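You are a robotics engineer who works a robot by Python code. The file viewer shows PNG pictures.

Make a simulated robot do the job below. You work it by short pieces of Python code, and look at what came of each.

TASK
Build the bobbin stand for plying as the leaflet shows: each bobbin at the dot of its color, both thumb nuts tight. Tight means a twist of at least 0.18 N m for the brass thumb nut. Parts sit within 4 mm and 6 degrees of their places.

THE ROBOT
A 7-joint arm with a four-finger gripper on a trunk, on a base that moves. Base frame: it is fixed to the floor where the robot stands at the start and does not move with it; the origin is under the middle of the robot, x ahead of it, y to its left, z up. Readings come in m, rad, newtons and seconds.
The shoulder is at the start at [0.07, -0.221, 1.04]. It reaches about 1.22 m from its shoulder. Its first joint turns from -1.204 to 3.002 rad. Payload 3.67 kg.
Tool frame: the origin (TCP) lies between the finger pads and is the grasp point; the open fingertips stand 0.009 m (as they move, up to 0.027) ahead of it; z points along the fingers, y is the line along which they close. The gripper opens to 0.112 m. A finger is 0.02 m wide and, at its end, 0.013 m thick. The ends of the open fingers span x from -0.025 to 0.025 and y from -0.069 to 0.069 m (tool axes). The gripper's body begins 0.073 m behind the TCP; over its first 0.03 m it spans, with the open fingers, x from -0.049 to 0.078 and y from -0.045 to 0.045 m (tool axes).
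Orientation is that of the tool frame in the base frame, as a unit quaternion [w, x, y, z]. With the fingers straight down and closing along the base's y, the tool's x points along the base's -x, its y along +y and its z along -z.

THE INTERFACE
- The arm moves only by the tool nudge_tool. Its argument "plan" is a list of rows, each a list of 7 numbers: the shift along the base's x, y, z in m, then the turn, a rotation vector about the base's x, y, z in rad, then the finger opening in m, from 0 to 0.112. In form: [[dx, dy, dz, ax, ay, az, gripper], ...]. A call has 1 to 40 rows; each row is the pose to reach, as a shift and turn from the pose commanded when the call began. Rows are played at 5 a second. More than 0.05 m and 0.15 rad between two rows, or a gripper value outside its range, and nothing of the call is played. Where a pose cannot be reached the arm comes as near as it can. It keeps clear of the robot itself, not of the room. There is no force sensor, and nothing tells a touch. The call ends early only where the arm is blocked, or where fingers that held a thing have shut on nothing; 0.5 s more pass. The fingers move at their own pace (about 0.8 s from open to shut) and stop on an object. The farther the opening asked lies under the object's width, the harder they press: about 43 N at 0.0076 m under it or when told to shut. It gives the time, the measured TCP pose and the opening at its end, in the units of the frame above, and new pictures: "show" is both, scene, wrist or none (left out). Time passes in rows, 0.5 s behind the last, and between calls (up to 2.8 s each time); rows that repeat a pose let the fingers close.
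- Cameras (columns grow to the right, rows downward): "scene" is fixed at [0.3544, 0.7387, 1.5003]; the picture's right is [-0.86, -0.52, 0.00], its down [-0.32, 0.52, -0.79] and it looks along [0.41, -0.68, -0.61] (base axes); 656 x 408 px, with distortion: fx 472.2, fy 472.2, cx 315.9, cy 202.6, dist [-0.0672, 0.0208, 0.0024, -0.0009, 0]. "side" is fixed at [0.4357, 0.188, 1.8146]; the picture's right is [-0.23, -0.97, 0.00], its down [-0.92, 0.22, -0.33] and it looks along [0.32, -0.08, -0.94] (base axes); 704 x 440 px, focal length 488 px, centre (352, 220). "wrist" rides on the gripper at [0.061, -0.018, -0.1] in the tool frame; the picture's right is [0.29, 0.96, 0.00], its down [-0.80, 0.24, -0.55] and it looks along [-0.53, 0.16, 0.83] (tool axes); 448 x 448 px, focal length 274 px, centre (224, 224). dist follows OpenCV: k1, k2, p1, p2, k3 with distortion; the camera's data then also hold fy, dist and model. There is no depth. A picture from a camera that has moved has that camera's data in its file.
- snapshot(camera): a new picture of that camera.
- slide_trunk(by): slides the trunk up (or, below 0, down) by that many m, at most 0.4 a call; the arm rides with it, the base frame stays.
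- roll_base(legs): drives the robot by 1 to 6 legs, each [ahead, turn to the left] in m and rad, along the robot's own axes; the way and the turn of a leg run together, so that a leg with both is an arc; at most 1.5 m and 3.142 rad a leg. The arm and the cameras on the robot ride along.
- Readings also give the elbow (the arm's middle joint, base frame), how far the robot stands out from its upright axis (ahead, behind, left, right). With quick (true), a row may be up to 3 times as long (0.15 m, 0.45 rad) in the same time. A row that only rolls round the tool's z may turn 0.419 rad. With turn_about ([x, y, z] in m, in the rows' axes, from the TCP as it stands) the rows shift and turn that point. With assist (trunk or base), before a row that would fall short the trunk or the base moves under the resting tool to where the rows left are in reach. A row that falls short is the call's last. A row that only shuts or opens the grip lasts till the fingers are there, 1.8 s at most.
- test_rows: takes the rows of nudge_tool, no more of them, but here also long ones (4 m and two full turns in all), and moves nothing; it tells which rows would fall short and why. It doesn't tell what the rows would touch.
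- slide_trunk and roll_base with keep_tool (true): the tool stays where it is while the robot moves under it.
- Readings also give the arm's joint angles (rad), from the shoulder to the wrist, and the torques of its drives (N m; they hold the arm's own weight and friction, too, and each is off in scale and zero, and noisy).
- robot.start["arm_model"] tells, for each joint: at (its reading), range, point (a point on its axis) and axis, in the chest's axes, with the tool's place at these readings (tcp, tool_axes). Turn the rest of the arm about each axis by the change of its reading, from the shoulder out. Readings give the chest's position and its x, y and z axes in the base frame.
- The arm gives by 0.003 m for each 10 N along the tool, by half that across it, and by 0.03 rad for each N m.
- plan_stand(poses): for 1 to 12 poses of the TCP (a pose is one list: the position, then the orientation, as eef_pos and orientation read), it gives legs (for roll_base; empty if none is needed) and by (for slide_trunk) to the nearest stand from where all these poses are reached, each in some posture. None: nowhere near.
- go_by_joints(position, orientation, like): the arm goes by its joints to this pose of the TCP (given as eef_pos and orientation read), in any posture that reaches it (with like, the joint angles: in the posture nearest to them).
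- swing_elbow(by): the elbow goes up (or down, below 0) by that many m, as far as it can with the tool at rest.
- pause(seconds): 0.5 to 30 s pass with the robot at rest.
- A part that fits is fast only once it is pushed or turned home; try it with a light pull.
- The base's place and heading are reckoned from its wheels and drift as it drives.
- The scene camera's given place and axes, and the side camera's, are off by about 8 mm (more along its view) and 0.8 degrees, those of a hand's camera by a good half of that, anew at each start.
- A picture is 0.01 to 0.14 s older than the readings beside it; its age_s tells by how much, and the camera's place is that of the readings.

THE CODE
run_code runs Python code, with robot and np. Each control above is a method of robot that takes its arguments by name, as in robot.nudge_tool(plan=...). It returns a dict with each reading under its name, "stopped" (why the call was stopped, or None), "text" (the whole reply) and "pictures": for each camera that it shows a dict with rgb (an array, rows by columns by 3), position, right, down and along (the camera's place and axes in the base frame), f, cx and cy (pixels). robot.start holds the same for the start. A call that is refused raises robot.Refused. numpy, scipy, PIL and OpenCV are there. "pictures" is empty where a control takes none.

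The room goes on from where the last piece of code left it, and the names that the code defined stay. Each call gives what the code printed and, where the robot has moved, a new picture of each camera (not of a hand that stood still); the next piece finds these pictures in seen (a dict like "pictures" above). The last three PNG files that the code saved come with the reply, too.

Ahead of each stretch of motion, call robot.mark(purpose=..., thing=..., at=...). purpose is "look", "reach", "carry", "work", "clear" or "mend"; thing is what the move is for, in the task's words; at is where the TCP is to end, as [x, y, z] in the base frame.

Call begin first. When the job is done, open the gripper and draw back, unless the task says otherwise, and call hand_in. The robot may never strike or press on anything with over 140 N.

Request:
begin()

```text
The code runs in /workdir/runs/start0.
clock: 0.0
eef_pos: [0.4509, 0.2937, 1.0592]
orientation: [0.0, -0.001, 1.0, -0.001]
width: 0.1119
joint angles: [2.086, -0.007, 1.614, 1.785, 2.082, 1.499, -1.356]
joint torques: [42.76, 10.24, 12.3, -7.73, -0.14, 0.21, 0.07]
elbow: [0.5216, -0.1789, 1.298]
trunk travel left (down, up): [-0.488, 0.352]
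robot x, y, heading: [-0.0011, -0.0021, -0.003]
stands out: [0.611, 0.28, 0.372, 0.3]
chest position: [0.0001, -0.0011, 1.0404]
chest axes: [[1.0, 0.0, -0.0002], [0.0, 1.0, 0.0001], [0.0002, -0.0001, 1.0]]
at 0 s; pictures: scene, wrist, side
```

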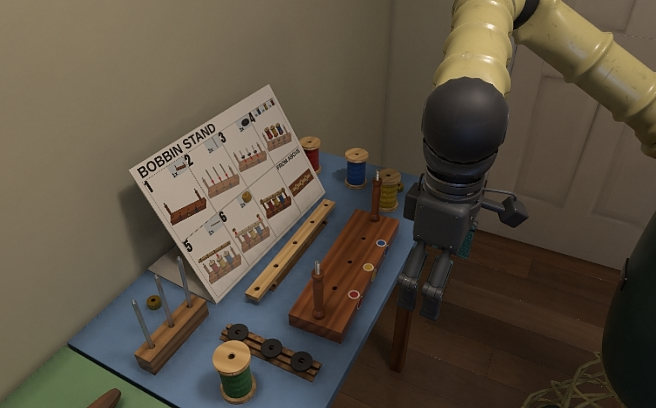

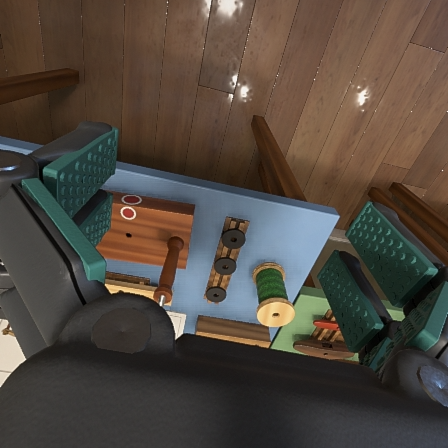

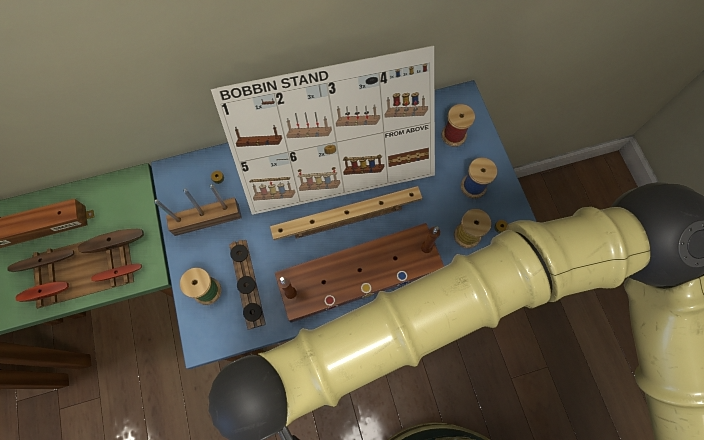

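```python
from PIL import Image
import json
print(robot.start.keys())
print(robot.start['arm_model'])
P=robot.start['pictures']
for k,v in P.items():
    print(k,{a:(b if a!='rgb' else b.shape) for a,b in v.items()})
def crop(p,box,s,name):
    im=Image.fromarray(p['rgb'] if isinstance(p,dict) else p).crop(box)
    im=im.resize((int(im.width*s),int(im.height*s)),Image.LANCZOS); im.save(name)
crop(P['side'],(200,35,450,225),5,'a.png')
crop(P['scene'],(120,75,340,310),5,'b.png')
import os;print(os.getcwd())
```

```text
dict_keys(['stopped', 'text', 'clock', 'eef_pos', 'orientation', 'width', 'joint angles', 'joint torques', 'elbow', 'trunk travel left (down, up)', 'robot x, y, heading', 'stands out', 'chest position', 'chest axes', 'pictures', 'arm_model'])
{'at': [2.08532, -0.00646, 1.61495, 1.78582, 2.08165, 1.50011, -1.35542], 'range': [[-1.15192, 2.96706], [-0.40143, 2.56563], [-2.56563, 2.56563], [0.03491, 2.51327], [-2.86234, 2.86234], [-2.00713, 2.00713], [-3.00197, 3.00197]], 'point': [[0.0698, -0.1361, 0.0001], [0.0698, -0.2214, 0.0001], [0.2056, -0.2204, 0.0769], [0.5215, -0.1815, 0.2573], [0.5197, -0.0238, 0.2643], [0.4504, 0.2943, 0.2413], [0.4505, 0.2943, 0.1863]], 'axis': [[0.0, -1.0, 0.0001], [0.4922, -0.0001, -0.8705], [0.8705, 0.0064, 0.4922], [-0.4915, -0.044, 0.8698], [-0.2123, 0.9746, -0.0707], [-0.9771, -0.2129, -0.0007], [0.0007, 0.0001, -1.0]], 'slides': [False, False, False, False, False, False, False], 'tcp': [0.4506, 0.2943, 0.0198], 'tool_axes': [[-1.0, 0.0008, -0.0007], [0.0008, 1.0, 0.0001], [0.0007, 0.0001, -1.0]]}
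scene {'position': array([0.3544, 0.7387, 1.5003]), 'right': array([-0.8559, -0.5172,  0.    ]), 'down': array([-0.3167,  0.5242, -0.7905]), 'along': array([ 0.4088, -0.6766, -0.6124]), 'f': 472.2, 'cx': 315.9, 'cy': 202.6, 'fy': 472.2, 'dist': array([-0.0672,  0.0208,  0.0024, -0.0009,  0.    ]), 'model': 'radial', 'age_s': 0.047, 'rgb': (408, 656, 3)}
wrist {'position': array([0.3892, 0.2763, 1.1577]), 'right': array([-2.869e-01,  9.579e-01,  2.000e-04]), 'down': array([0.7975, 0.2388, 0.5541]), 'along': array([ 0.5307,  0.1592, -0.8325]), 'f': 273.5, 'cx': 224.0, 'cy': 224.0, 'age_s': 0.015, 'rgb': (448, 448, 3)}
side {'position': array([0.4357, 0.188 , 1.8146]), 'right': array([-0.2284, -0.9736,  0.    ]), 'down': array([-0.9178,  0.2153, -0.3336]), 'along': array([ 0.3248, -0.0762, -0.9427]), 'f': 487.6, 'cx': 352.0, 'cy': 220.0, 'age_s': 0.023, 'rgb': (440, 704, 3)}
/workdir/runs/start0
at 0 s; pictures: a.png, b.png
```

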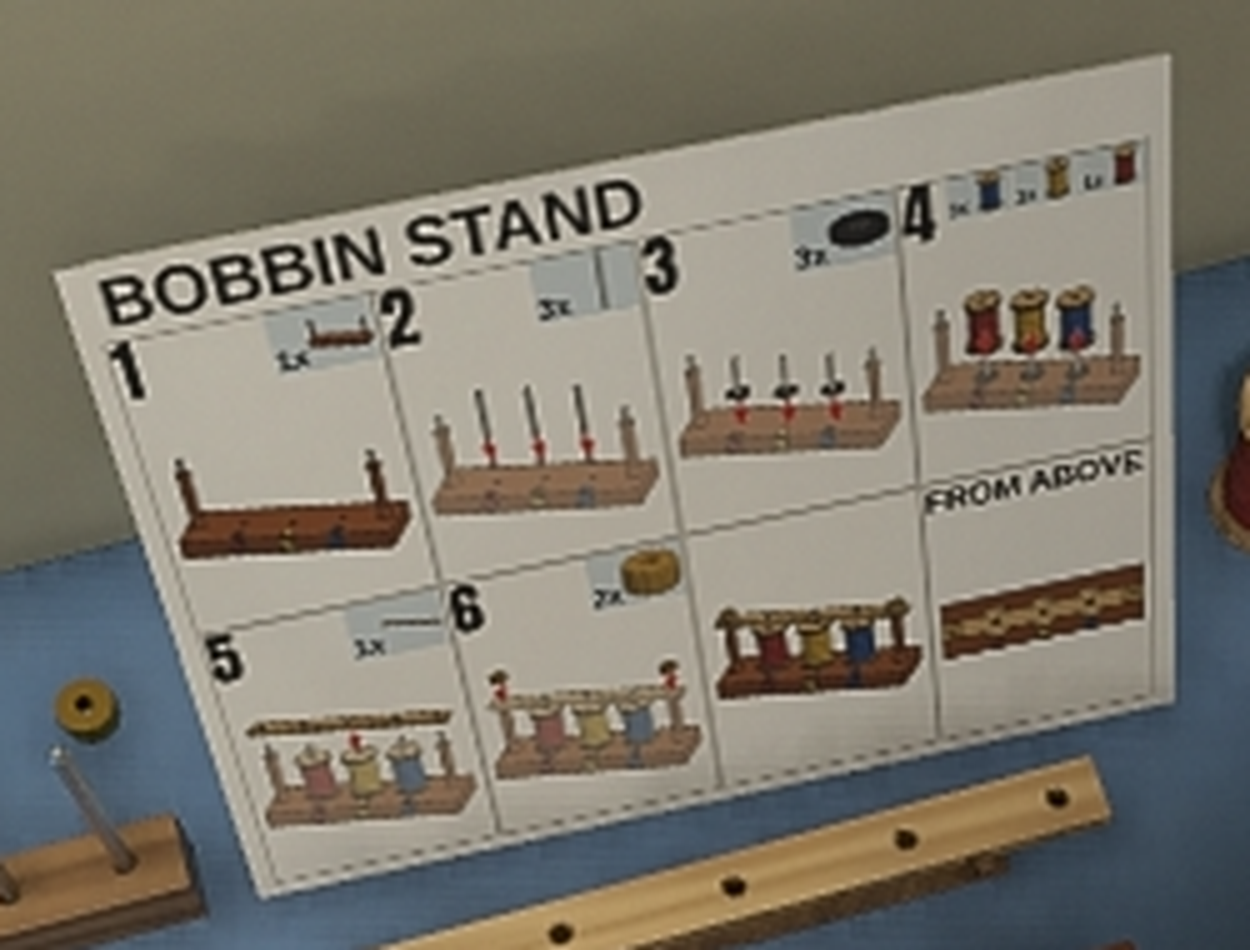

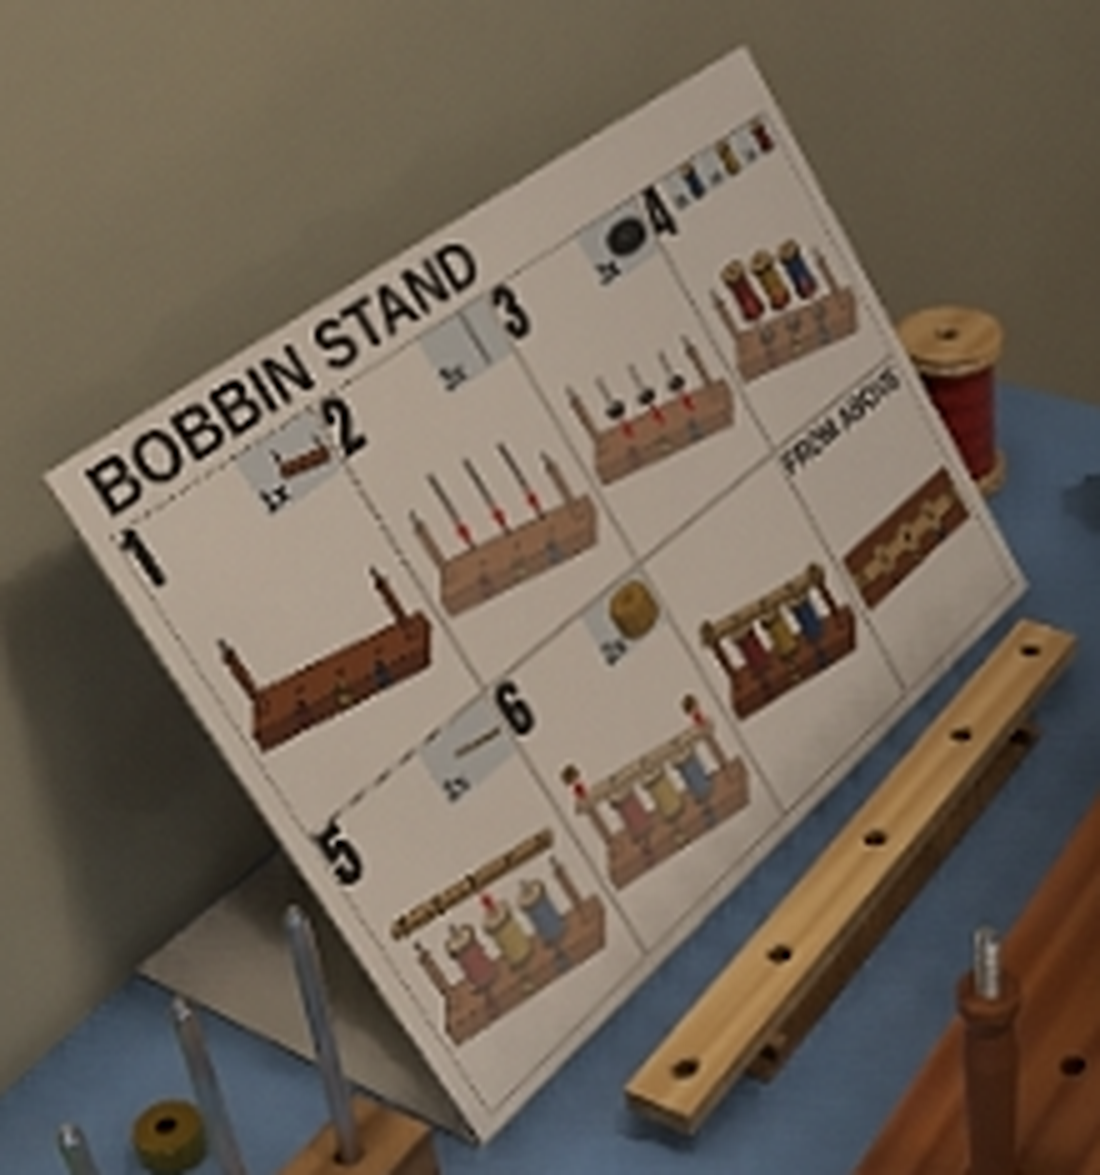

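```python
crop(P['side'],(145,155,345,345),6,'a.png')
crop(P['side'],(330,90,530,320),5,'b.png')
crop(P['scene'],(115,240,355,408),5,'c.png')
```

```text
at 0 s; pictures: a.png, b.png, c.png
```

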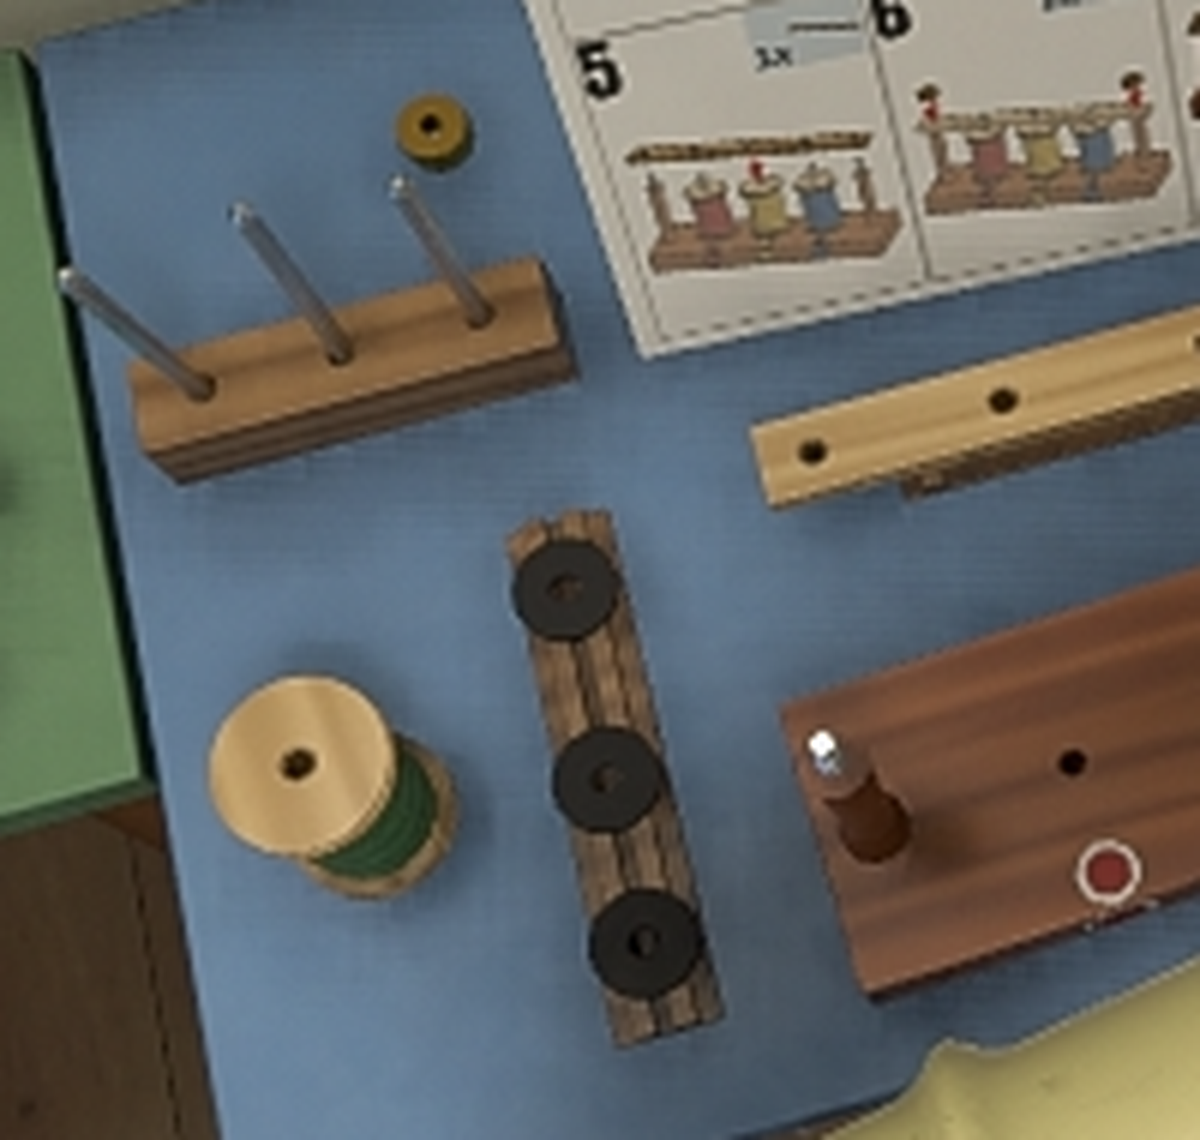

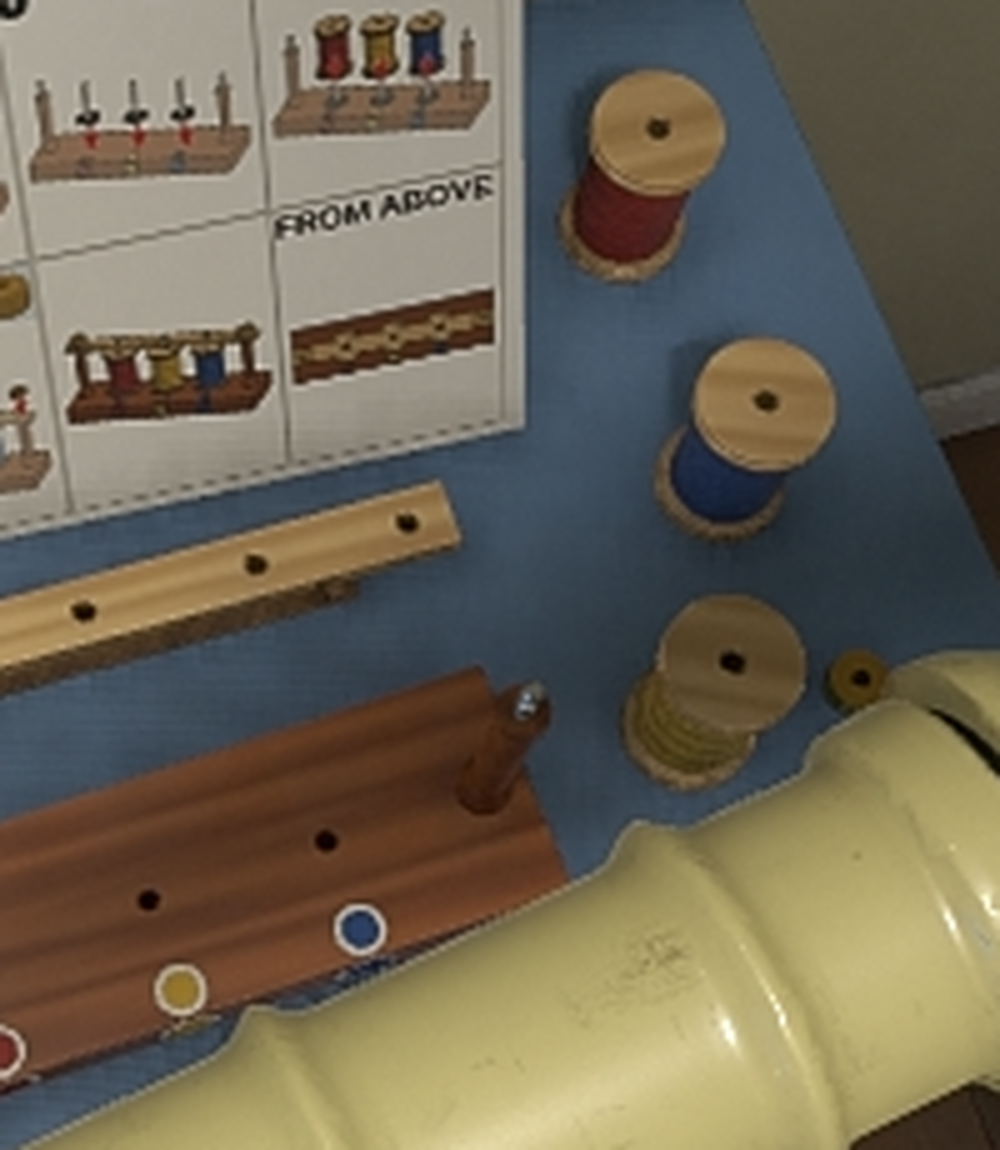

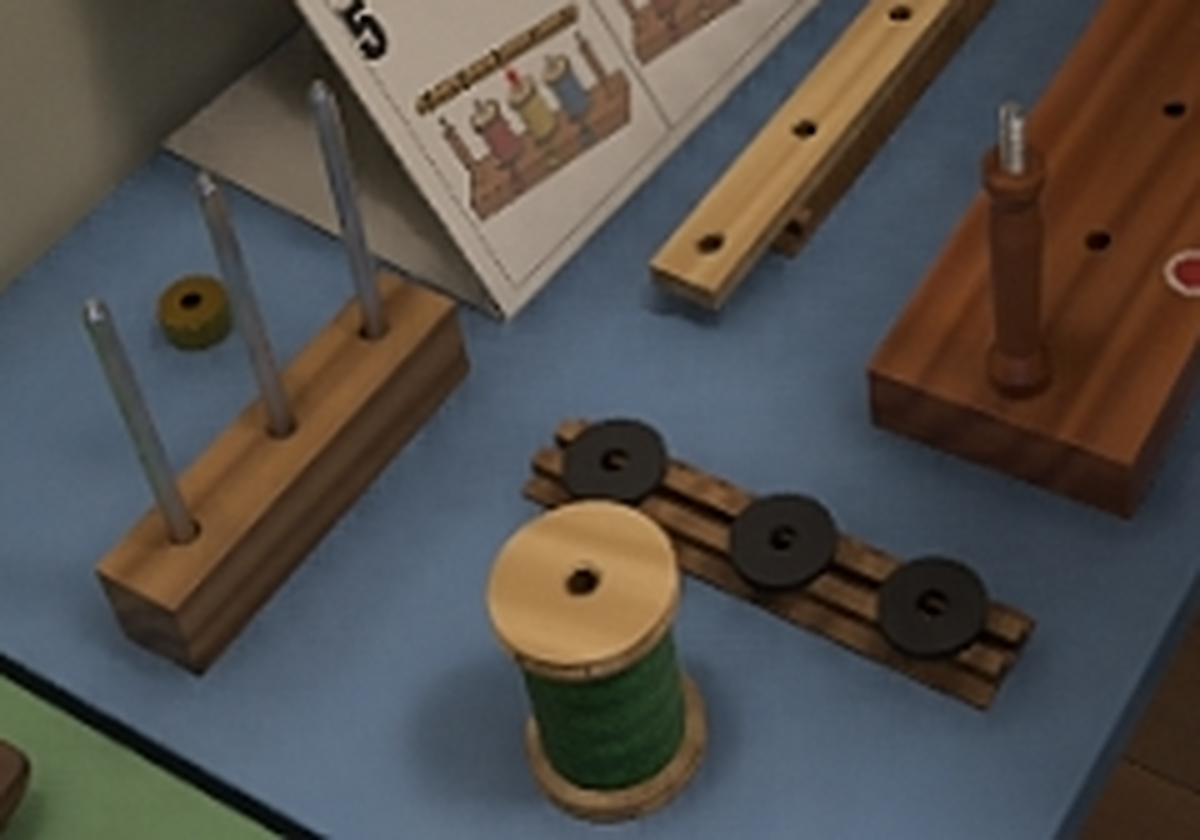

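```python
crop(P['scene'],(235,125,425,345),5,'a.png')
crop(P['wrist'],(90,170,320,360),5,'b.png')
```

```text
at 0 s; pictures: a.png, b.png
```

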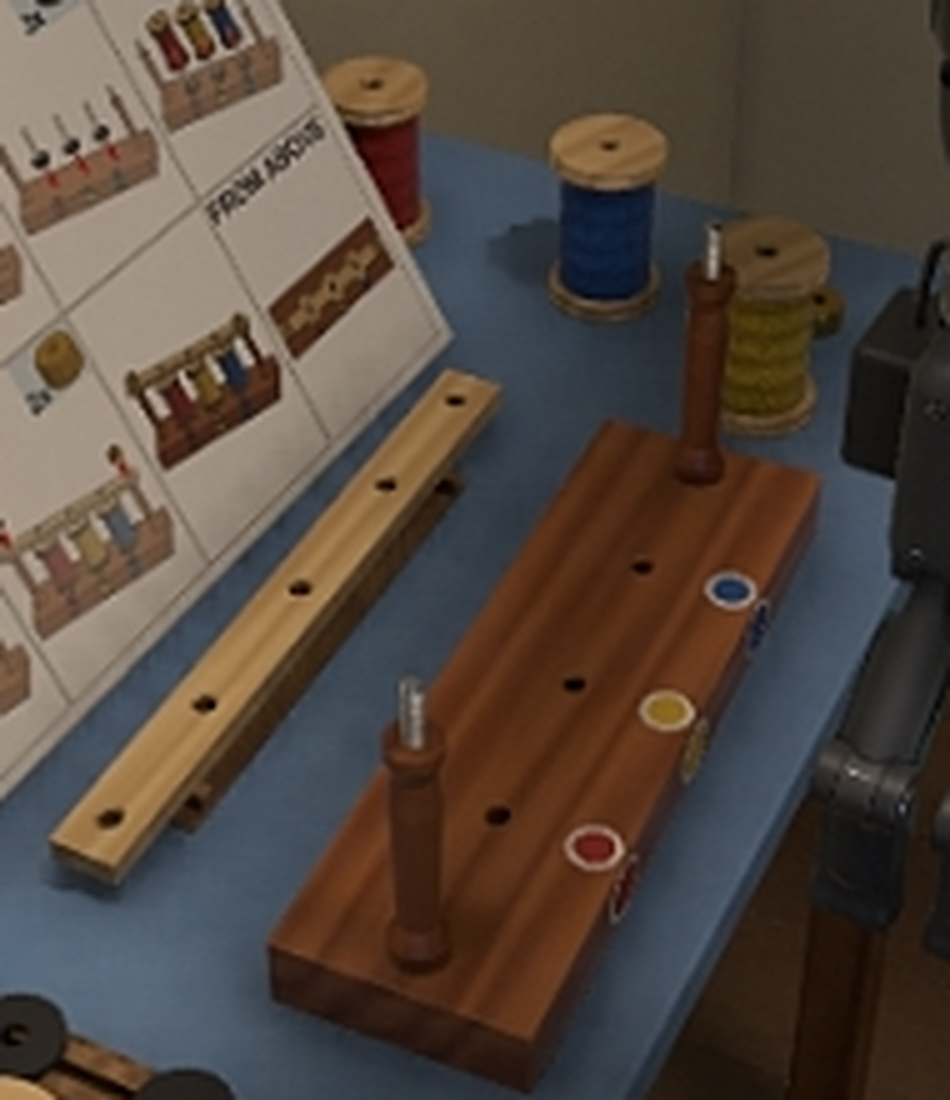

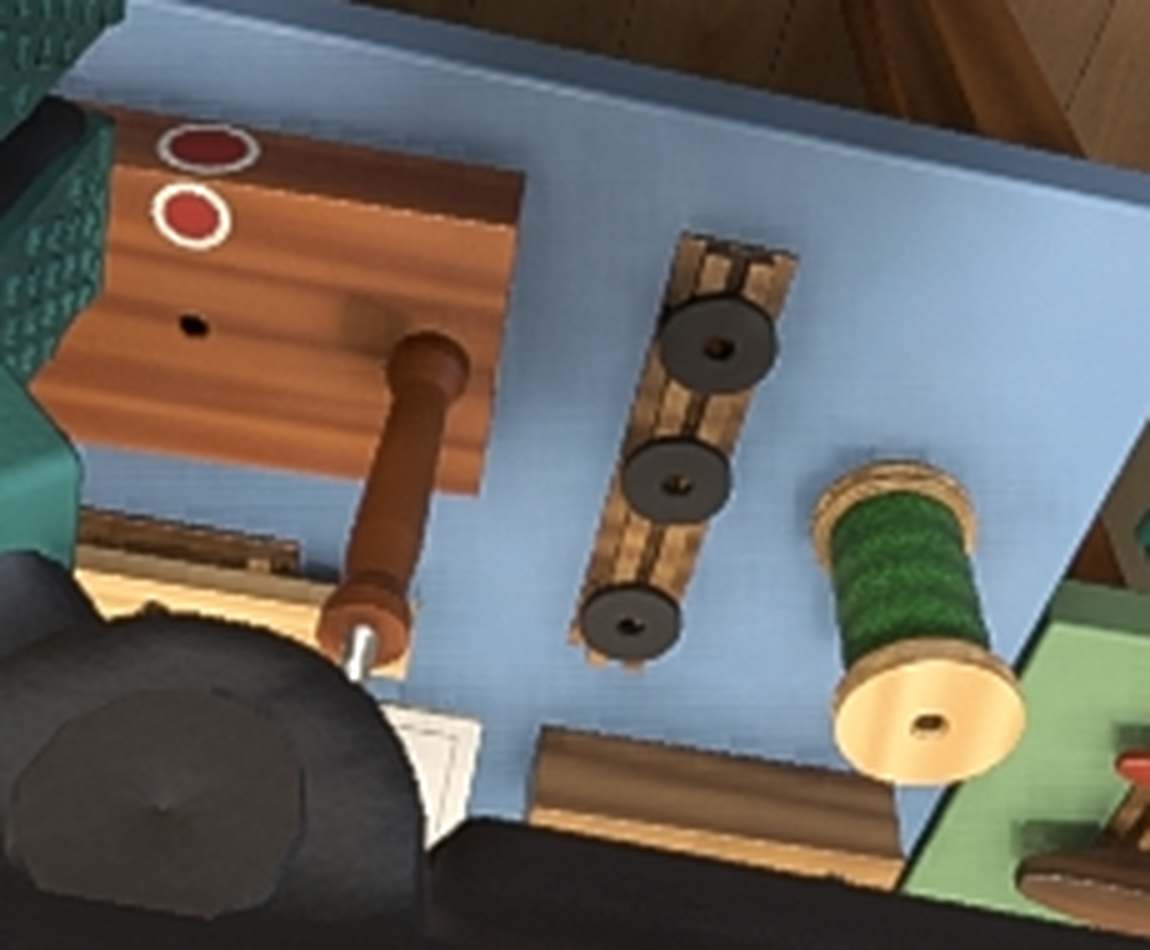

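```python
import cv2
from scipy.spatial.transform import Rotation as Rot
from scipy.optimize import least_squares
np.set_printoptions(precision=4,suppress=True,linewidth=150)
def q2R(q): return Rot.from_quat([q[1],q[2],q[3],q[0]]).as_matrix()
def R2q(R):
    q=Rot.from_matrix(R).as_quat(); return [q[3],q[0],q[1],q[2]]
views={}
def addview(name,kind,p,r=None):
    views[name]=dict(kind=kind,p=p,pos=np.array(p['position']),R=np.array([p['right'],p['down'],p['along']]).T)
    U,_,Vt=np.linalg.svd(views[name]['R']); views[name]['R']=U@Vt
    if r is not None: views[name]['tcp']=np.array(r['eef_pos']); views[name]['Rt']=q2R(r['orientation'])
addview('side','side',P['side']);addview('scene','scene',P['scene']);addview('w0','wrist',P['wrist'],robot.start)
cal={k:np.zeros(6) for k in ['side','scene','wrist']}
def campose(v,c=None):
    V=views[v]; c=cal[V['kind']] if c is None else c
    return V['pos']+V['R']@c[:3], V['R']@Rot.from_rotvec(c[3:6]).as_matrix()
def proj(v,X,c=None):
    pos,R=campose(v,c); p=views[v]['p']
    Y=(np.asarray(X)-pos)@R; x=Y[...,0]/Y[...,2]; y=Y[...,1]/Y[...,2]
    if 'dist' in p:
        k1,k2,p1,p2,k3=p['dist']; r2=x*x+y*y; d=1+k1*r2+k2*r2*r2
        x,y=x*d+2*p1*x*y+p2*(r2+2*x*x), y*d+p1*(r2+2*y*y)+2*p2*x*y
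    return np.stack([p['f']*x+p['cx'],p.get('fy',p['f'])*y+p['cy']],-1)
def ray(v,uv):
    pos,R=campose(v); p=views[v]['p']
    if 'dist' in p:
        K=np.array([[p['f'],0,p['cx']],[0,p['fy'],p['cy']],[0,0,1.]])
        x,y=cv2.undistortPoints(np.array([[uv]],float),K,np.array(p['dist']))[0,0]
    else: x,y=(uv[0]-p['cx'])/p['f'],(uv[1]-p['cy'])/p['f']
    d=R@np.array([x,y,1.]); return pos,d/np.linalg.norm(d)
def onz(v,uv,z):
    o,d=ray(v,uv); return o+d*(z-o[2])/d[2]
obs={}
def add(v,org,s,d,sig=0.5):
    for k,uv in d.items(): obs[(v,k)]=(np.array(org)+np.array(uv)/s,sig)
add('side',(145,155),6,dict(nutA=(430,123),r1t=(68,278),r2t=(241,211),r3t=(399,186),r1b=(202,388),r2b=(339,352),r3b=(479,316),w1=(566,589),w2=(608,779),w3=(645,942),green=(297,764),b1=(812,452),b2=(1002,401),sL=(822,745),hR=(1072,762),dR=(1108,872),cFL=(781,709),cNL=(868,992),kFL=(128,375),kNL=(147,450),kNR=(561,345)))
add('side',(330,90),5,dict(red=(658,128),blue=(766,401),yellow=(732,661),b3=(83,611),b4=(256,565),b5=(407,522),hY=(148,900),hB=(326,841),dY=(181,990),dB=(360,930),sR=(533,692),cFR=(480,665),lBR=(524,428)))
add('side',(200,35),5,dict(lTL=(53,271),lTR=(1169,54),lBL=(264,898)))
add('scene',(120,75),5,dict(lTL=(44,476),lTR=(745,45),lBL=(482,1143),lBR=(1028,587)))
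add('scene',(115,240),5,dict(nutA=(191,300),r1t=(94,307),r2t=(205,180),r3t=(319,88),r1b=(185,533),r2b=(282,428),r3b=(374,331),w1=(615,460),w2=(783,539),w3=(932,603),green=(583,581),b1=(710,243),b2=(805,129),b3=(901,13),sL=(1011,107),hR=(1098,240),hY=(1174,109),cFL=(869,370),cNL=(1132,466),kFL=(97,571),kNL=(177,611),kNR=(457,302)))
add('scene',(235,125),5,dict(red=(372,84),blue=(610,146),yellow=(767,251),b4=(386,485),b5=(455,401),hB=(642,567),dR=(594,847),dY=(667,710),dB=(730,590),sR=(715,226),cFR=(607,420)))
add('w0',(90,170),5,dict(dR=(191,215),hR=(193,325),w3=(718,347),w2=(677,484),w1=(630,625),green=(929,724),cNL=(518,227),cFL=(478,494)))
pts={}
extra=[]
def BA(verbose=True):
    names=sorted({k for (v,k) in obs if sum(1 for (a,b) in obs if b==k)>=2})
    for n in names:
        if n not in pts:
            A=np.zeros((3,3));b=np.zeros(3)
            for (v,k),(uv,s) in obs.items():
                if k==n:
                    o,d=ray(v,uv);M=np.eye(3)-np.outer(d,d);A+=M;b+=M@o
            pts[n]=np.linalg.solve(A,b)
    kinds=['side','scene','wrist']
    x0=np.concatenate([cal[k] for k in kinds]+[pts[n] for n in names])
    idx={n:i for i,n in enumerate(names)}
    byv={}
    for (v,k),(uv,s) in obs.items():
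        if k in idx: byv.setdefault(v,[]).append((idx[k],uv,s,k))
    def f(x):
        C={k:x[6*i:6*i+6] for i,k in enumerate(kinds)};X=x[18:].reshape(-1,3);r=[]
        for v,L in byv.items():
            r.append(((proj(v,X[[l[0] for l in L]],C[views[v]['kind']])-np.array([l[1] for l in L]))/np.array([l[2] for l in L])[:,None]).ravel())
        for k in kinds:
            m=0.55 if k=='wrist' else 1
            r.append(C[k]/(m*np.array([.005,.005,.008,.008,.008,.008])))
        D={n:X[idx[n]] for n in names}
        for e in extra: r.append(np.atleast_1d(e(D,C)).ravel())
        return np.concatenate(r)
    s=least_squares(f,x0,x_scale=0.001)
    cov=np.linalg.inv(s.jac.T@s.jac);sd=np.sqrt(np.diag(cov))
    for i,k in enumerate(kinds): cal[k]=s.x[6*i:6*i+6]
    for n in names: pts[n]=s.x[18+3*idx[n]:21+3*idx[n]]
    print('cost',2*s.cost,'n',len(s.fun)-len(x0))
    for i,k in enumerate(kinds): print(k,cal[k],sd[6*i:6*i+6])
    for v,L in byv.items():
        for l in L:
            e=proj(v,pts[l[3]])-l[1]
            if np.linalg.norm(e)>2.5*l[2]: print('  big',v,l[3],e)
    if verbose:
        for n in names:
            if verbose is True or n in verbose: print(n,pts[n],sd[18+3*idx[n]:21+3*idx[n]])
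def level(names,s=0.0005): return lambda D,C:(np.array([D[n][2] for n in names])-np.mean([D[n][2] for n in names]))/s
extra+= [level(['hR','hY','hB','dR','dY','dB','cFL','cNL','cFR']),level(['b1','b2','b3','b4','b5']),level(['red','blue','yellow','green']),level(['w1','w2','w3']),level(['sL','sR']),level(['r1t','r2t','r3t']),level(['r1b','r2b','r3b','kFL','kNL','kNR']),level(['lTL','lTR']),level(['lBL','lBR'])]
BA()
```

```text
cost 29.301833691132444 n 89
side [-0.0042 -0.0007  0.0032 -0.0079 -0.0079 -0.0029] [0.0038 0.0039 0.0057 0.0045 0.0041 0.004 ]
scene [-0.0033 -0.0009 -0.0004  0.0081 -0.0096  0.0153] [0.0036 0.0033 0.0052 0.0027 0.0041 0.0039]
wrist [-0.0011 -0.0016 -0.0028  0.0015 -0.0007 -0.0002] [0.0025 0.0025 0.0036 0.004  0.0041 0.0036]
b1 [0.783  0.2754 0.8258] [0.0054 0.0031 0.006 ]
b2 [0.7867 0.2063 0.8257] [0.0055 0.0034 0.006 ]
b3 [0.7911 0.1291 0.8258] [0.0056 0.0037 0.006 ]
b4 [0.7953 0.0519 0.8257] [0.0058 0.0043 0.006 ]
b5 [ 0.7997 -0.017   0.8257] [0.0059 0.0048 0.006 ]
blue [ 0.7951 -0.1625  0.8891] [0.006  0.006  0.0054]
cFL [0.6915 0.3018 0.8359] [0.0046 0.0029 0.0059]
cFR [ 0.726  -0.0278  0.8359] [0.0053 0.0048 0.0059]
cNL [0.5907 0.291  0.8358] [0.0039 0.0028 0.0059]
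dB [0.6279 0.0503 0.836 ] [0.0044 0.0041 0.0059]
dR [0.6124 0.2039 0.836 ] [0.0041 0.0031 0.0059]
dY [0.62   0.1268 0.836 ] [0.0043 0.0036 0.0059]
green [0.6945 0.4489 0.8891] [0.0044 0.0031 0.0054]
hB [0.6668 0.0547 0.8359] [0.0047 0.0041 0.0059]
hR [0.6508 0.2081 0.8359] [0.0044 0.0031 0.0059]
hY [0.6589 0.1316 0.8359] [0.0045 0.0036 0.0059]
kFL [0.8626 0.5055 0.8391] [0.006  0.0037 0.0059]
kNL [0.8305 0.5019 0.8389] [0.0057 0.0036 0.0059]
kNR [0.838  0.3546 0.839 ] [0.0058 0.0032 0.0059]
lBL [0.8408 0.3306 0.804 ] [0.006  0.0032 0.0064]
lBR [ 0.8402 -0.0852  0.8041] [0.0065 0.0056 0.0064]
lTL [0.991  0.3307 1.062 ] [0.0067 0.0033 0.0044]
lTR [ 0.9904 -0.0852  1.062 ] [0.0073 0.0053 0.0044]
nutA [0.9456 0.3926 0.8148] [0.007  0.0035 0.0065]
r1b [0.8498 0.4796 0.8391] [0.0059 0.0036 0.0059]
r1t [0.8464 0.4822 0.9576] [0.0055 0.0035 0.0049]
r2b [0.8526 0.4307 0.8391] [0.0059 0.0034 0.0059]
r2t [0.8566 0.4265 0.9575] [0.0056 0.0033 0.0049]
r3b [0.8551 0.3809 0.839 ] [0.006  0.0033 0.0059]
r3t [0.8543 0.3766 0.9576] [0.0056 0.0031 0.0049]
red [ 0.9293 -0.1569  0.8891] [0.0073 0.0062 0.0054]
sL [0.6447 0.2766 0.9667] [0.004  0.0028 0.0049]
sR [ 0.6736 -0.0143  0.9665] [0.0046 0.0044 0.0049]
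w1 [0.7557 0.3696 0.8175] [0.0051 0.0031 0.0061]
w2 [0.6854 0.3661 0.8175] [0.0045 0.003  0.006 ]
w3 [0.6274 0.3619 0.8175] [0.0041 0.0029 0.006 ]
yellow [ 0.6895 -0.1145  0.8892] [0.005  0.0055 0.0054]
at 0 s; pictures: none, as the robot has not moved
```

```python
crop(P['wrist'],(0,100,448,448),3,'a.png')
crop(P['scene'],(380,150,540,330),6,'b.png')
print(robot.start['text'])
```

```text
clock: 0.0
eef_pos: [0.4509, 0.2937, 1.0592]
orientation: [0.0, -0.001, 1.0, -0.001]
width: 0.1119
joint angles: [2.086, -0.007, 1.614, 1.785, 2.082, 1.499, -1.356]
joint torques: [42.76, 10.24, 12.3, -7.73, -0.14, 0.21, 0.07]
elbow: [0.5216, -0.1789, 1.298]
trunk travel left (down, up): [-0.488, 0.352]
robot x, y, heading: [-0.0011, -0.0021, -0.003]
stands out: [0.611, 0.28, 0.372, 0.3]
chest position: [0.0001, -0.0011, 1.0404]
chest axes: [[1.0, 0.0, -0.0002], [0.0, 1.0, 0.0001], [0.0002, -0.0001, 1.0]]
at 0 s; pictures: a.png, b.png
```

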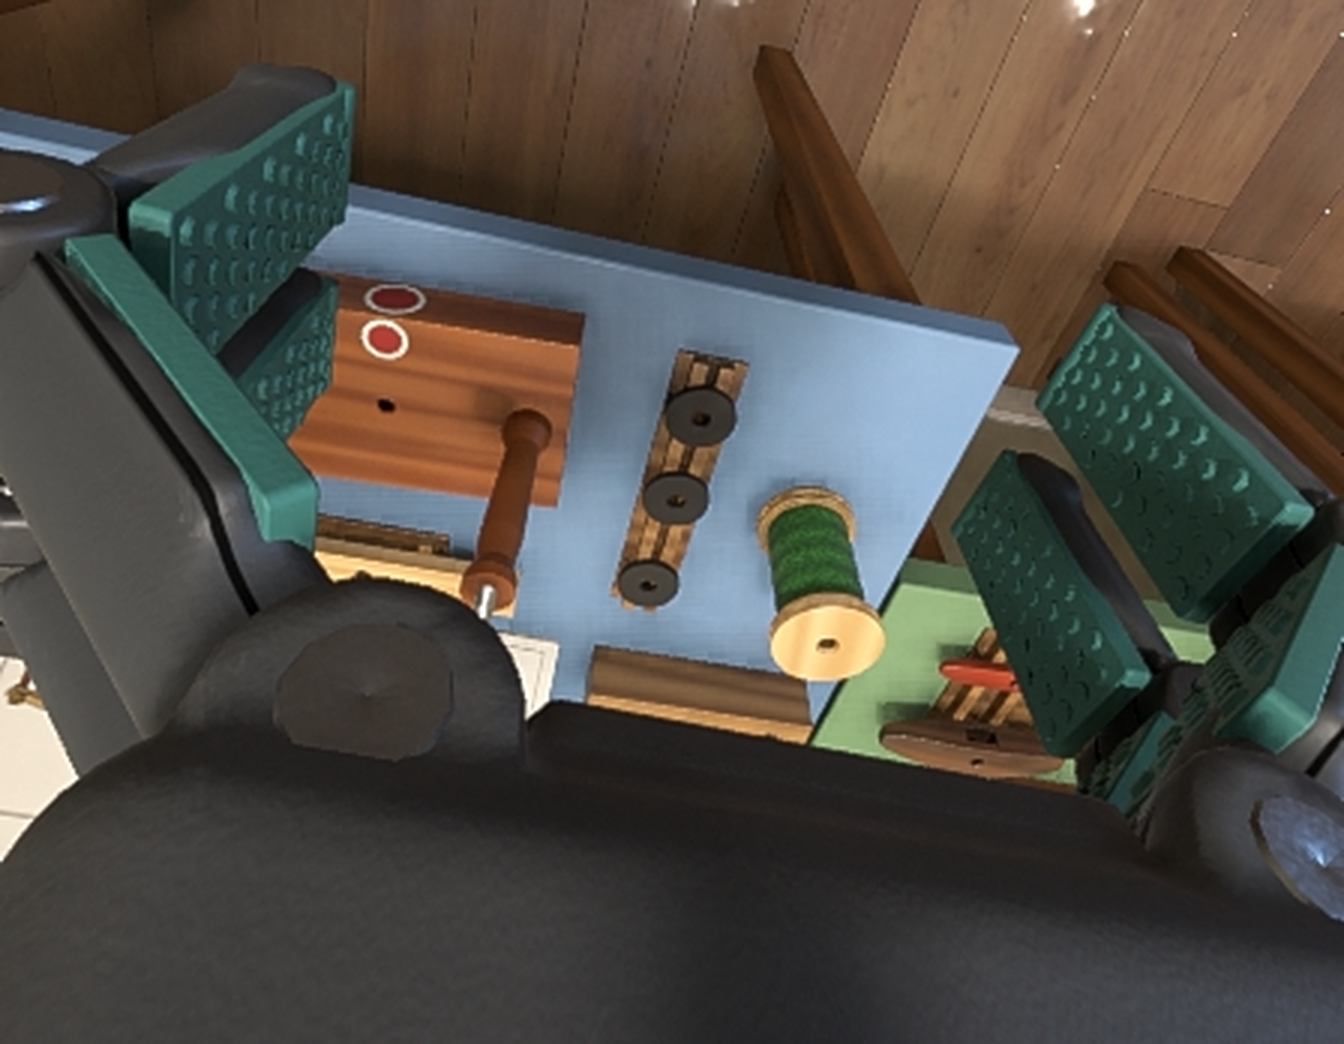

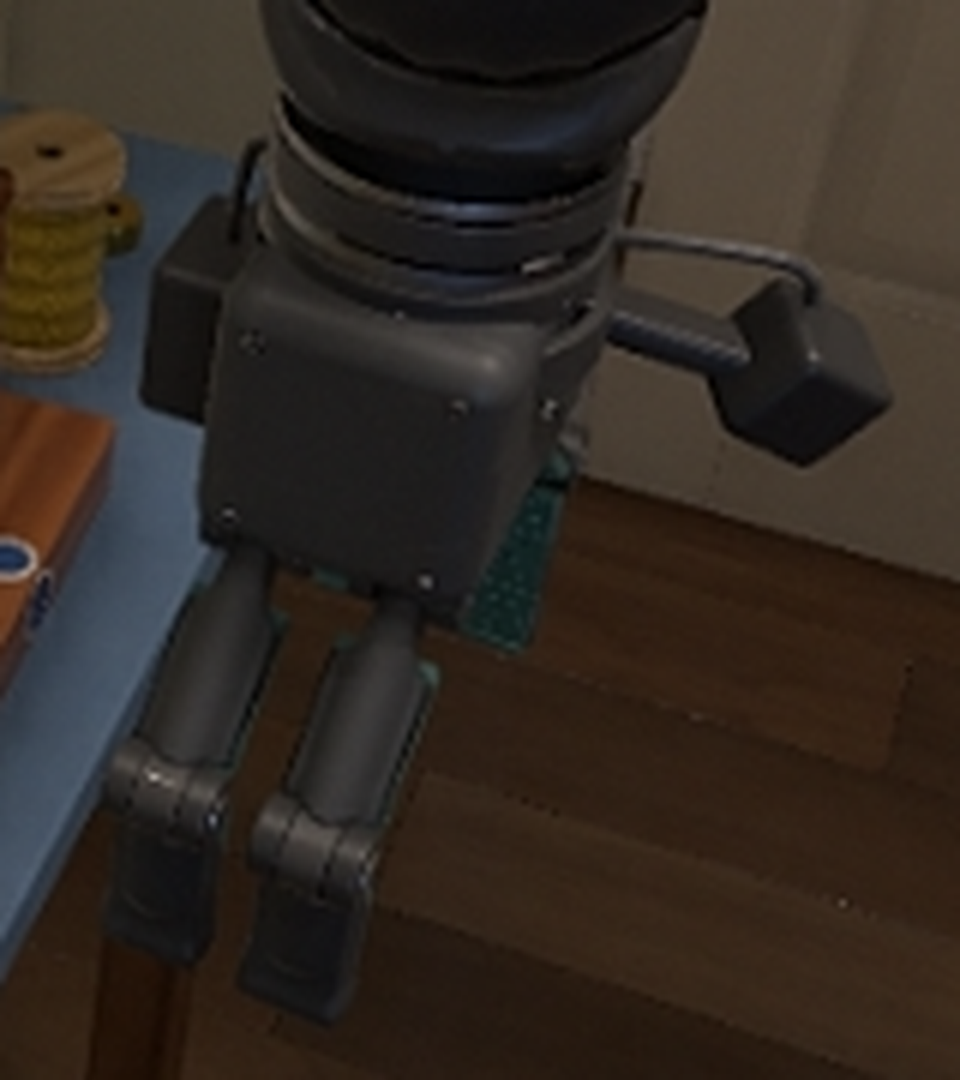

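```python
def totool(v,X): return (np.asarray(X)-views[v]['tcp'])@views[v]['Rt']
def ontool(v,uv,ax,val):
    o,d=ray(v,uv);o=totool(v,o);d=d@views[v]['Rt'];return o+d*(val-o[ax])/d[ax]
print(totool('w0',views['w0']['pos']), views['w0']['R'].T@views['w0']['Rt'])
for nm,uv,y in [('R1 tip out',(1105,305),.056),('R1 tip in',(1037,405),.056),('R1 base out',(1290,515),.056),('R1 base in',(1178,617),.056),('R2 tip in',(1003,453),.056),('R2 tip out',(950,530),.056),('R2 base in',(1125,683),.056),('R2 base out',(1052,757),.056),('L1 tip out',(354,87),-.056),('L1 tip in',(346,218),-.056),('L1 base out',(168,215),-.056),('L2 tip in',(338,283),-.056),('L2 tip out',(332,385),-.056)]:
    print(nm,ontool('w0',np.array(uv)/3+[0,100],1,y))
# sizes
def sz(v,org,s,a,b,z): 
    A=onz(v,np.array(org)+np.array(a)/s,z);B=onz(v,np.array(org)+np.array(b)/s,z);return np.linalg.norm(A-B)
print('washer',sz('side',(145,155),6,(553,779),(664,779),.8175),sz('w0',(90,170),5,(661,347),(777,347),.8175),'hole',sz('w0',(90,170),5,(703,347),(733,347),.8175))
print('bobbin',sz('side',(145,155),6,(209,764),(395,764),.889),'hole',sz('side',(145,155),6,(281,764),(314,764),.889),sz('w0',(90,170),5,(911,724),(947,724),.889))
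print('nut',sz('side',(145,155),6,(397,125),(467,125),.815))
print('bar w',sz('side',(145,155),6,(750,428),(773,503),.826))
print('hole',sz('w0',(90,170),5,(179,325),(208,325),.836))
for n in ['nutB']: print(onz('side',np.array([330,90])+np.array([861,678])/5,.815))
for a,b in [('sL','hR'),('hR','hY'),('hY','hB'),('hB','sR'),('b1','b2'),('b2','b3'),('b3','b4'),('b4','b5'),('b1','b5'),('sL','sR')]: print(a,b,np.linalg.norm((pts[a]-pts[b])[:2]))
```

```text
[ 0.0617 -0.0175 -0.0985] [[ 0.285   0.9585 -0.0021]
 [-0.798   0.2361 -0.5545]
 [-0.531   0.1598  0.8322]]
R1 tip out [0.0275 0.056  0.0025]
R1 tip in [0.0091 0.056  0.0027]
R1 base out [ 0.0271  0.056  -0.0398]
R1 base in [ 0.0098  0.056  -0.0387]
R2 tip in [-0.0012  0.056   0.0031]
R2 tip out [-0.0194  0.056   0.0034]
R2 base in [-0.0012  0.056  -0.0396]
R2 base out [-0.0174  0.056  -0.0395]
L1 tip out [ 0.019  -0.056   0.0277]
L1 tip in [-0.0037 -0.056   0.0292]
L1 base out [ 0.0216 -0.056  -0.0274]
L2 tip in [-0.0156 -0.056   0.0276]
L2 tip out [-0.0391 -0.056   0.029 ]
washer 0.03826659373017423 0.03612652870106042 hole 0.009343075086872979
bobbin 0.05969508567220751 hole 0.010591278824177654 0.010942227949126035
nut 0.02614768741243464
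bar w 0.029456196293819525
hole 0.008452373203951744
[ 0.6899 -0.1905  0.815 ]
sL hR 0.06883456585182468
hR hY 0.0769243562023414
hY hB 0.07724786884831499
hB sR 0.06932928314528541
b1 b2 0.06922992892837194
b2 b3 0.07730011681905173
b3 b4 0.07732453356770991
b4 b5 0.06902057666532217
b1 b5 0.2928726259874402
sL sR 0.2923304478970624
at 0 s; pictures: none, as the robot has not moved
```

```python
def cropg(p,box,s,name,g=0.7):
    a=(255*((p['rgb'] if isinstance(p,dict) else p)/255.)**g).astype(np.uint8);crop(a,box,s,name)
def avgsnap(cam,n=6):
    L=[robot.snapshot(camera=cam) for i in range(n)]
    p=dict(L[-1]['pictures'][cam]);p['rgb']=np.mean([l['pictures'][cam]['rgb'] for l in L],0).round().astype(np.uint8)
    return p,L[-1]
pw,rw=avgsnap('wrist',3)
print(rw['text'])
cropg(pw,(20,110,140,270),8,'a.png');cropg(pw,(305,190,448,365),8,'b.png')
```

```text
taken
at 0 s; pictures: a.png, b.png
```

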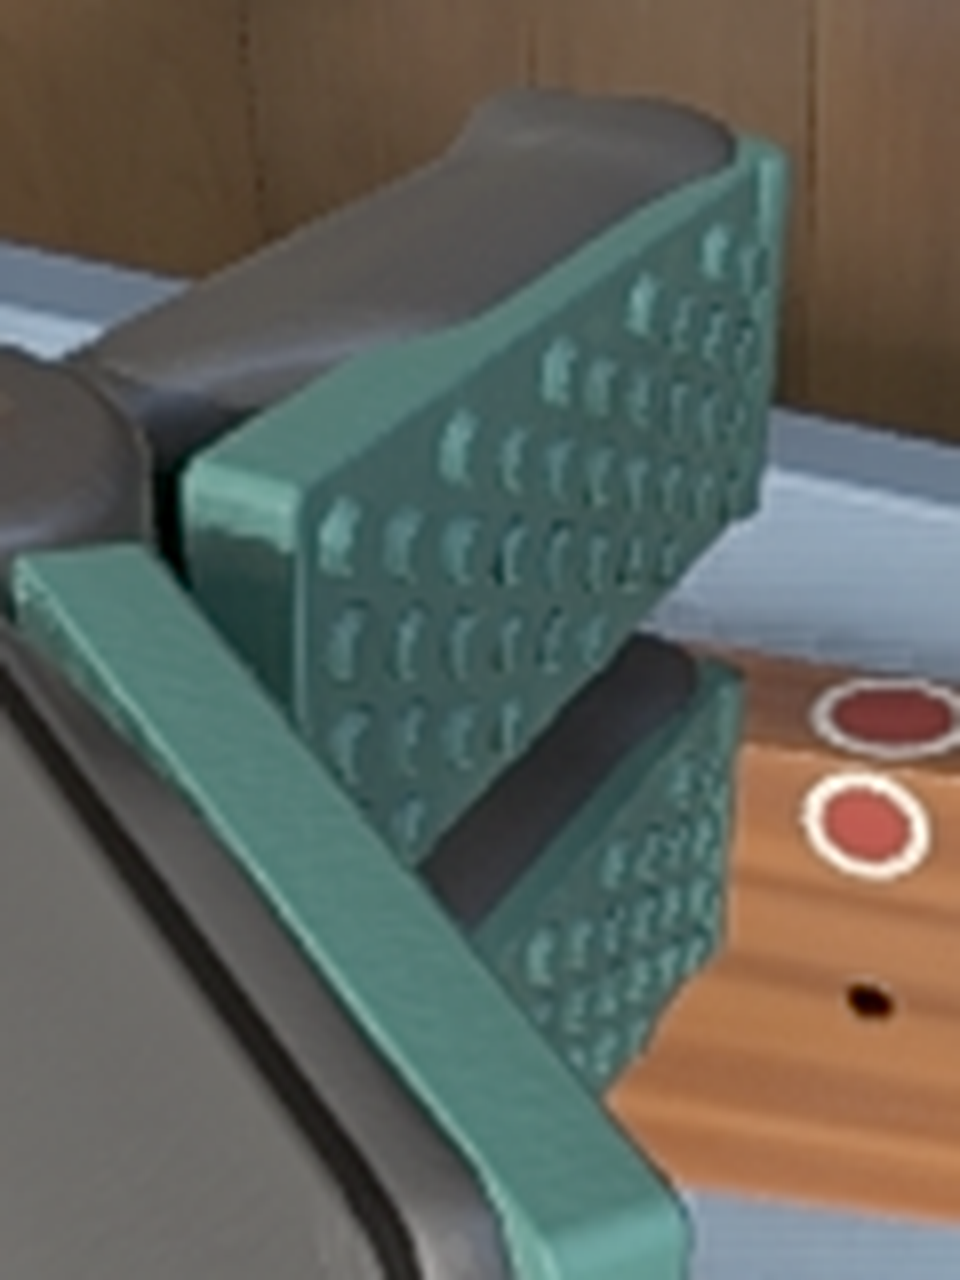

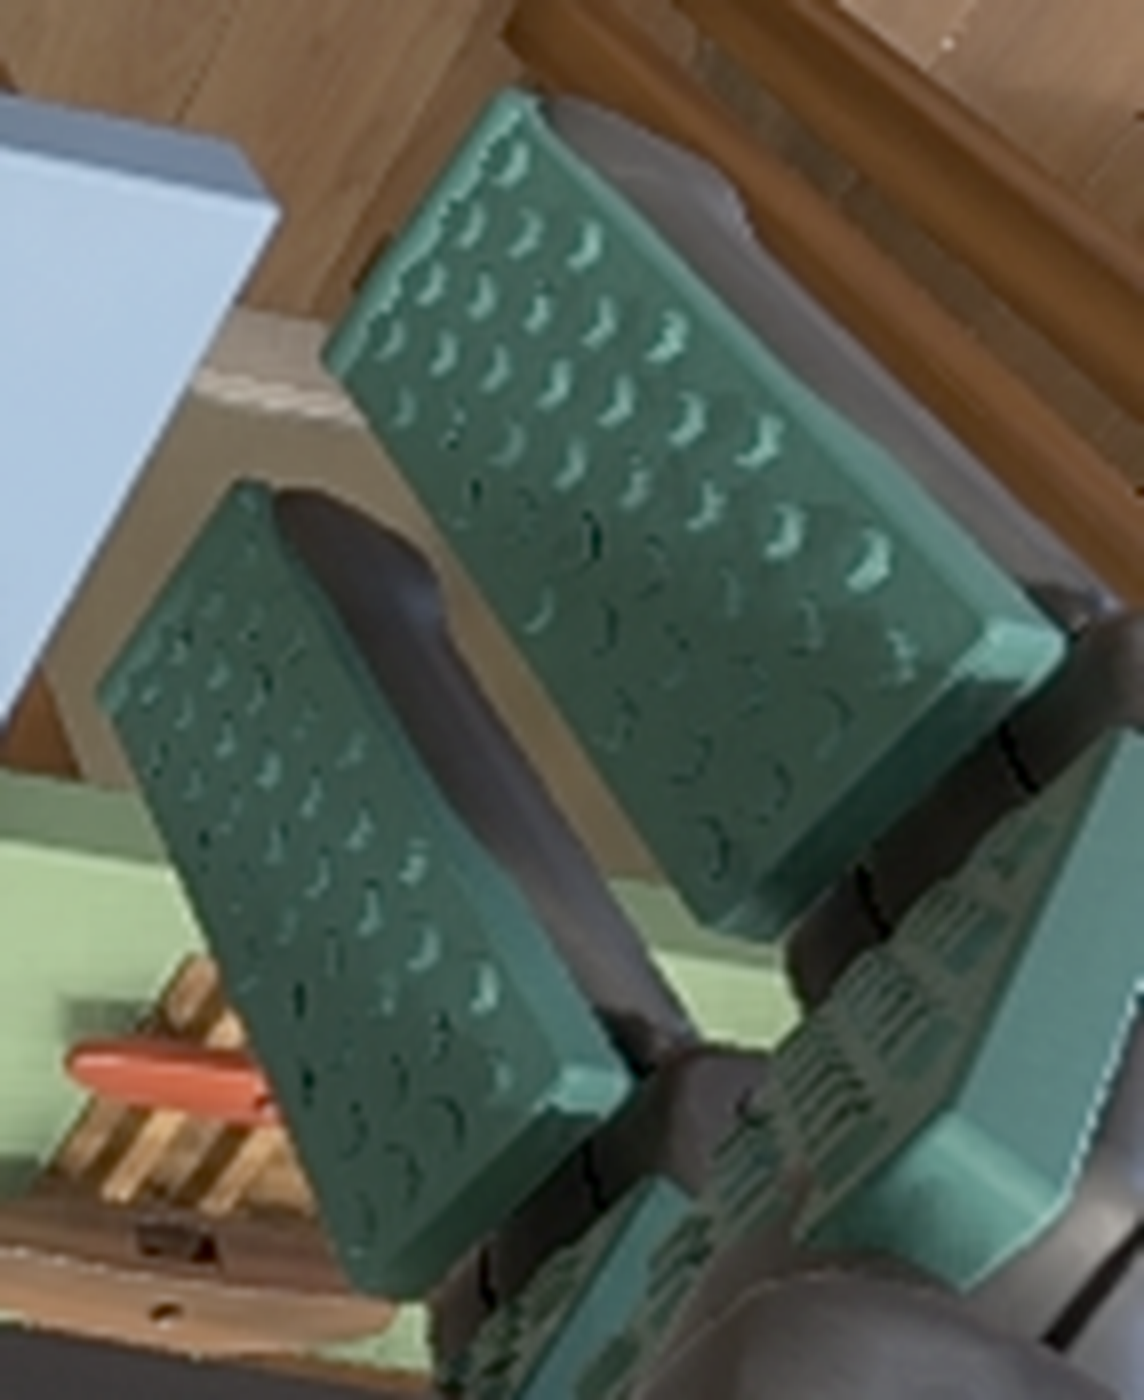

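```python
padobs=[]
for (sx,which,tip,uv) in [(1,'o',1,(789,150)),(1,'i',1,(759,515)),(1,'o',0,(300,487)),(-1,'i',1,(745,672)),(-1,'o',1,(724,945))]: padobs.append((-1,sx,which,tip,np.array(uv)/8+[20,110]))
for (sx,which,tip,uv) in [(1,'o',1,(503,88)),(1,'i',1,(320,358)),(1,'o',0,(985,640)),(1,'i',0,(712,930)),(-1,'i',1,(240,478)),(-1,'o',1,(95,695)),(-1,'i',0,(558,1078)),(-1,'o',0,(358,1292))]: padobs.append((1,sx,which,tip,np.array(uv)/8+[305,190]))
def padres(c,g):
    xi,xo,y,zt,zb=g;V=views['w0']
    X=np.array([[sx*(xo if w=='o' else xi),sy*y,zt if t else zb] for sy,sx,w,t,uv in padobs])
    return (proj('w0',V['tcp']+X@V['Rt'].T,c)-np.array([p[4] for p in padobs])).ravel()
g0=np.array([.005,.025,.056,.009,-.036])
f=lambda x:np.concatenate([padres(x[:6],x[6:])/0.7,x[:6]/np.array([.004]*3+[.006]*3),(x[6:]-g0)/np.array([.0005,.0005,.0005,.0005,.02])])
s=least_squares(f,np.r_[np.zeros(6),g0],x_scale=.001);print(s.x,np.sqrt(np.diag(np.linalg.inv(s.jac.T@s.jac))));print(padres(s.x[:6],s.x[6:]).reshape(-1,2))
print(totool('w0',campose('w0',s.x[:6])[0]))
```

```text
[-0.0047 -0.     -0.0041  0.0138 -0.0086 -0.0041  0.0052  0.0245  0.0561  0.0091 -0.0359] [0.0005 0.0005 0.0011 0.0033 0.0034 0.0014 0.0001 0.0002 0.0004 0.0005 0.0007]
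[[-0.9245  0.0529]
 [-0.7713 -1.6724]
 [ 1.8158  1.7872]
 [-0.7259 -0.4923]
 [-0.8821 -0.6722]
 [-0.2961  0.0172]
 [ 0.7929 -0.6296]
 [ 0.7996 -2.1266]
 [-1.7028  0.6931]
 [ 0.2926  0.3254]
 [ 1.0373 -0.3907]
 [ 0.7026  0.1609]
 [-1.1024  2.0033]]
[ 0.0626 -0.0227 -0.1019]
at 0 s; pictures: none, as the robot has not moved
```

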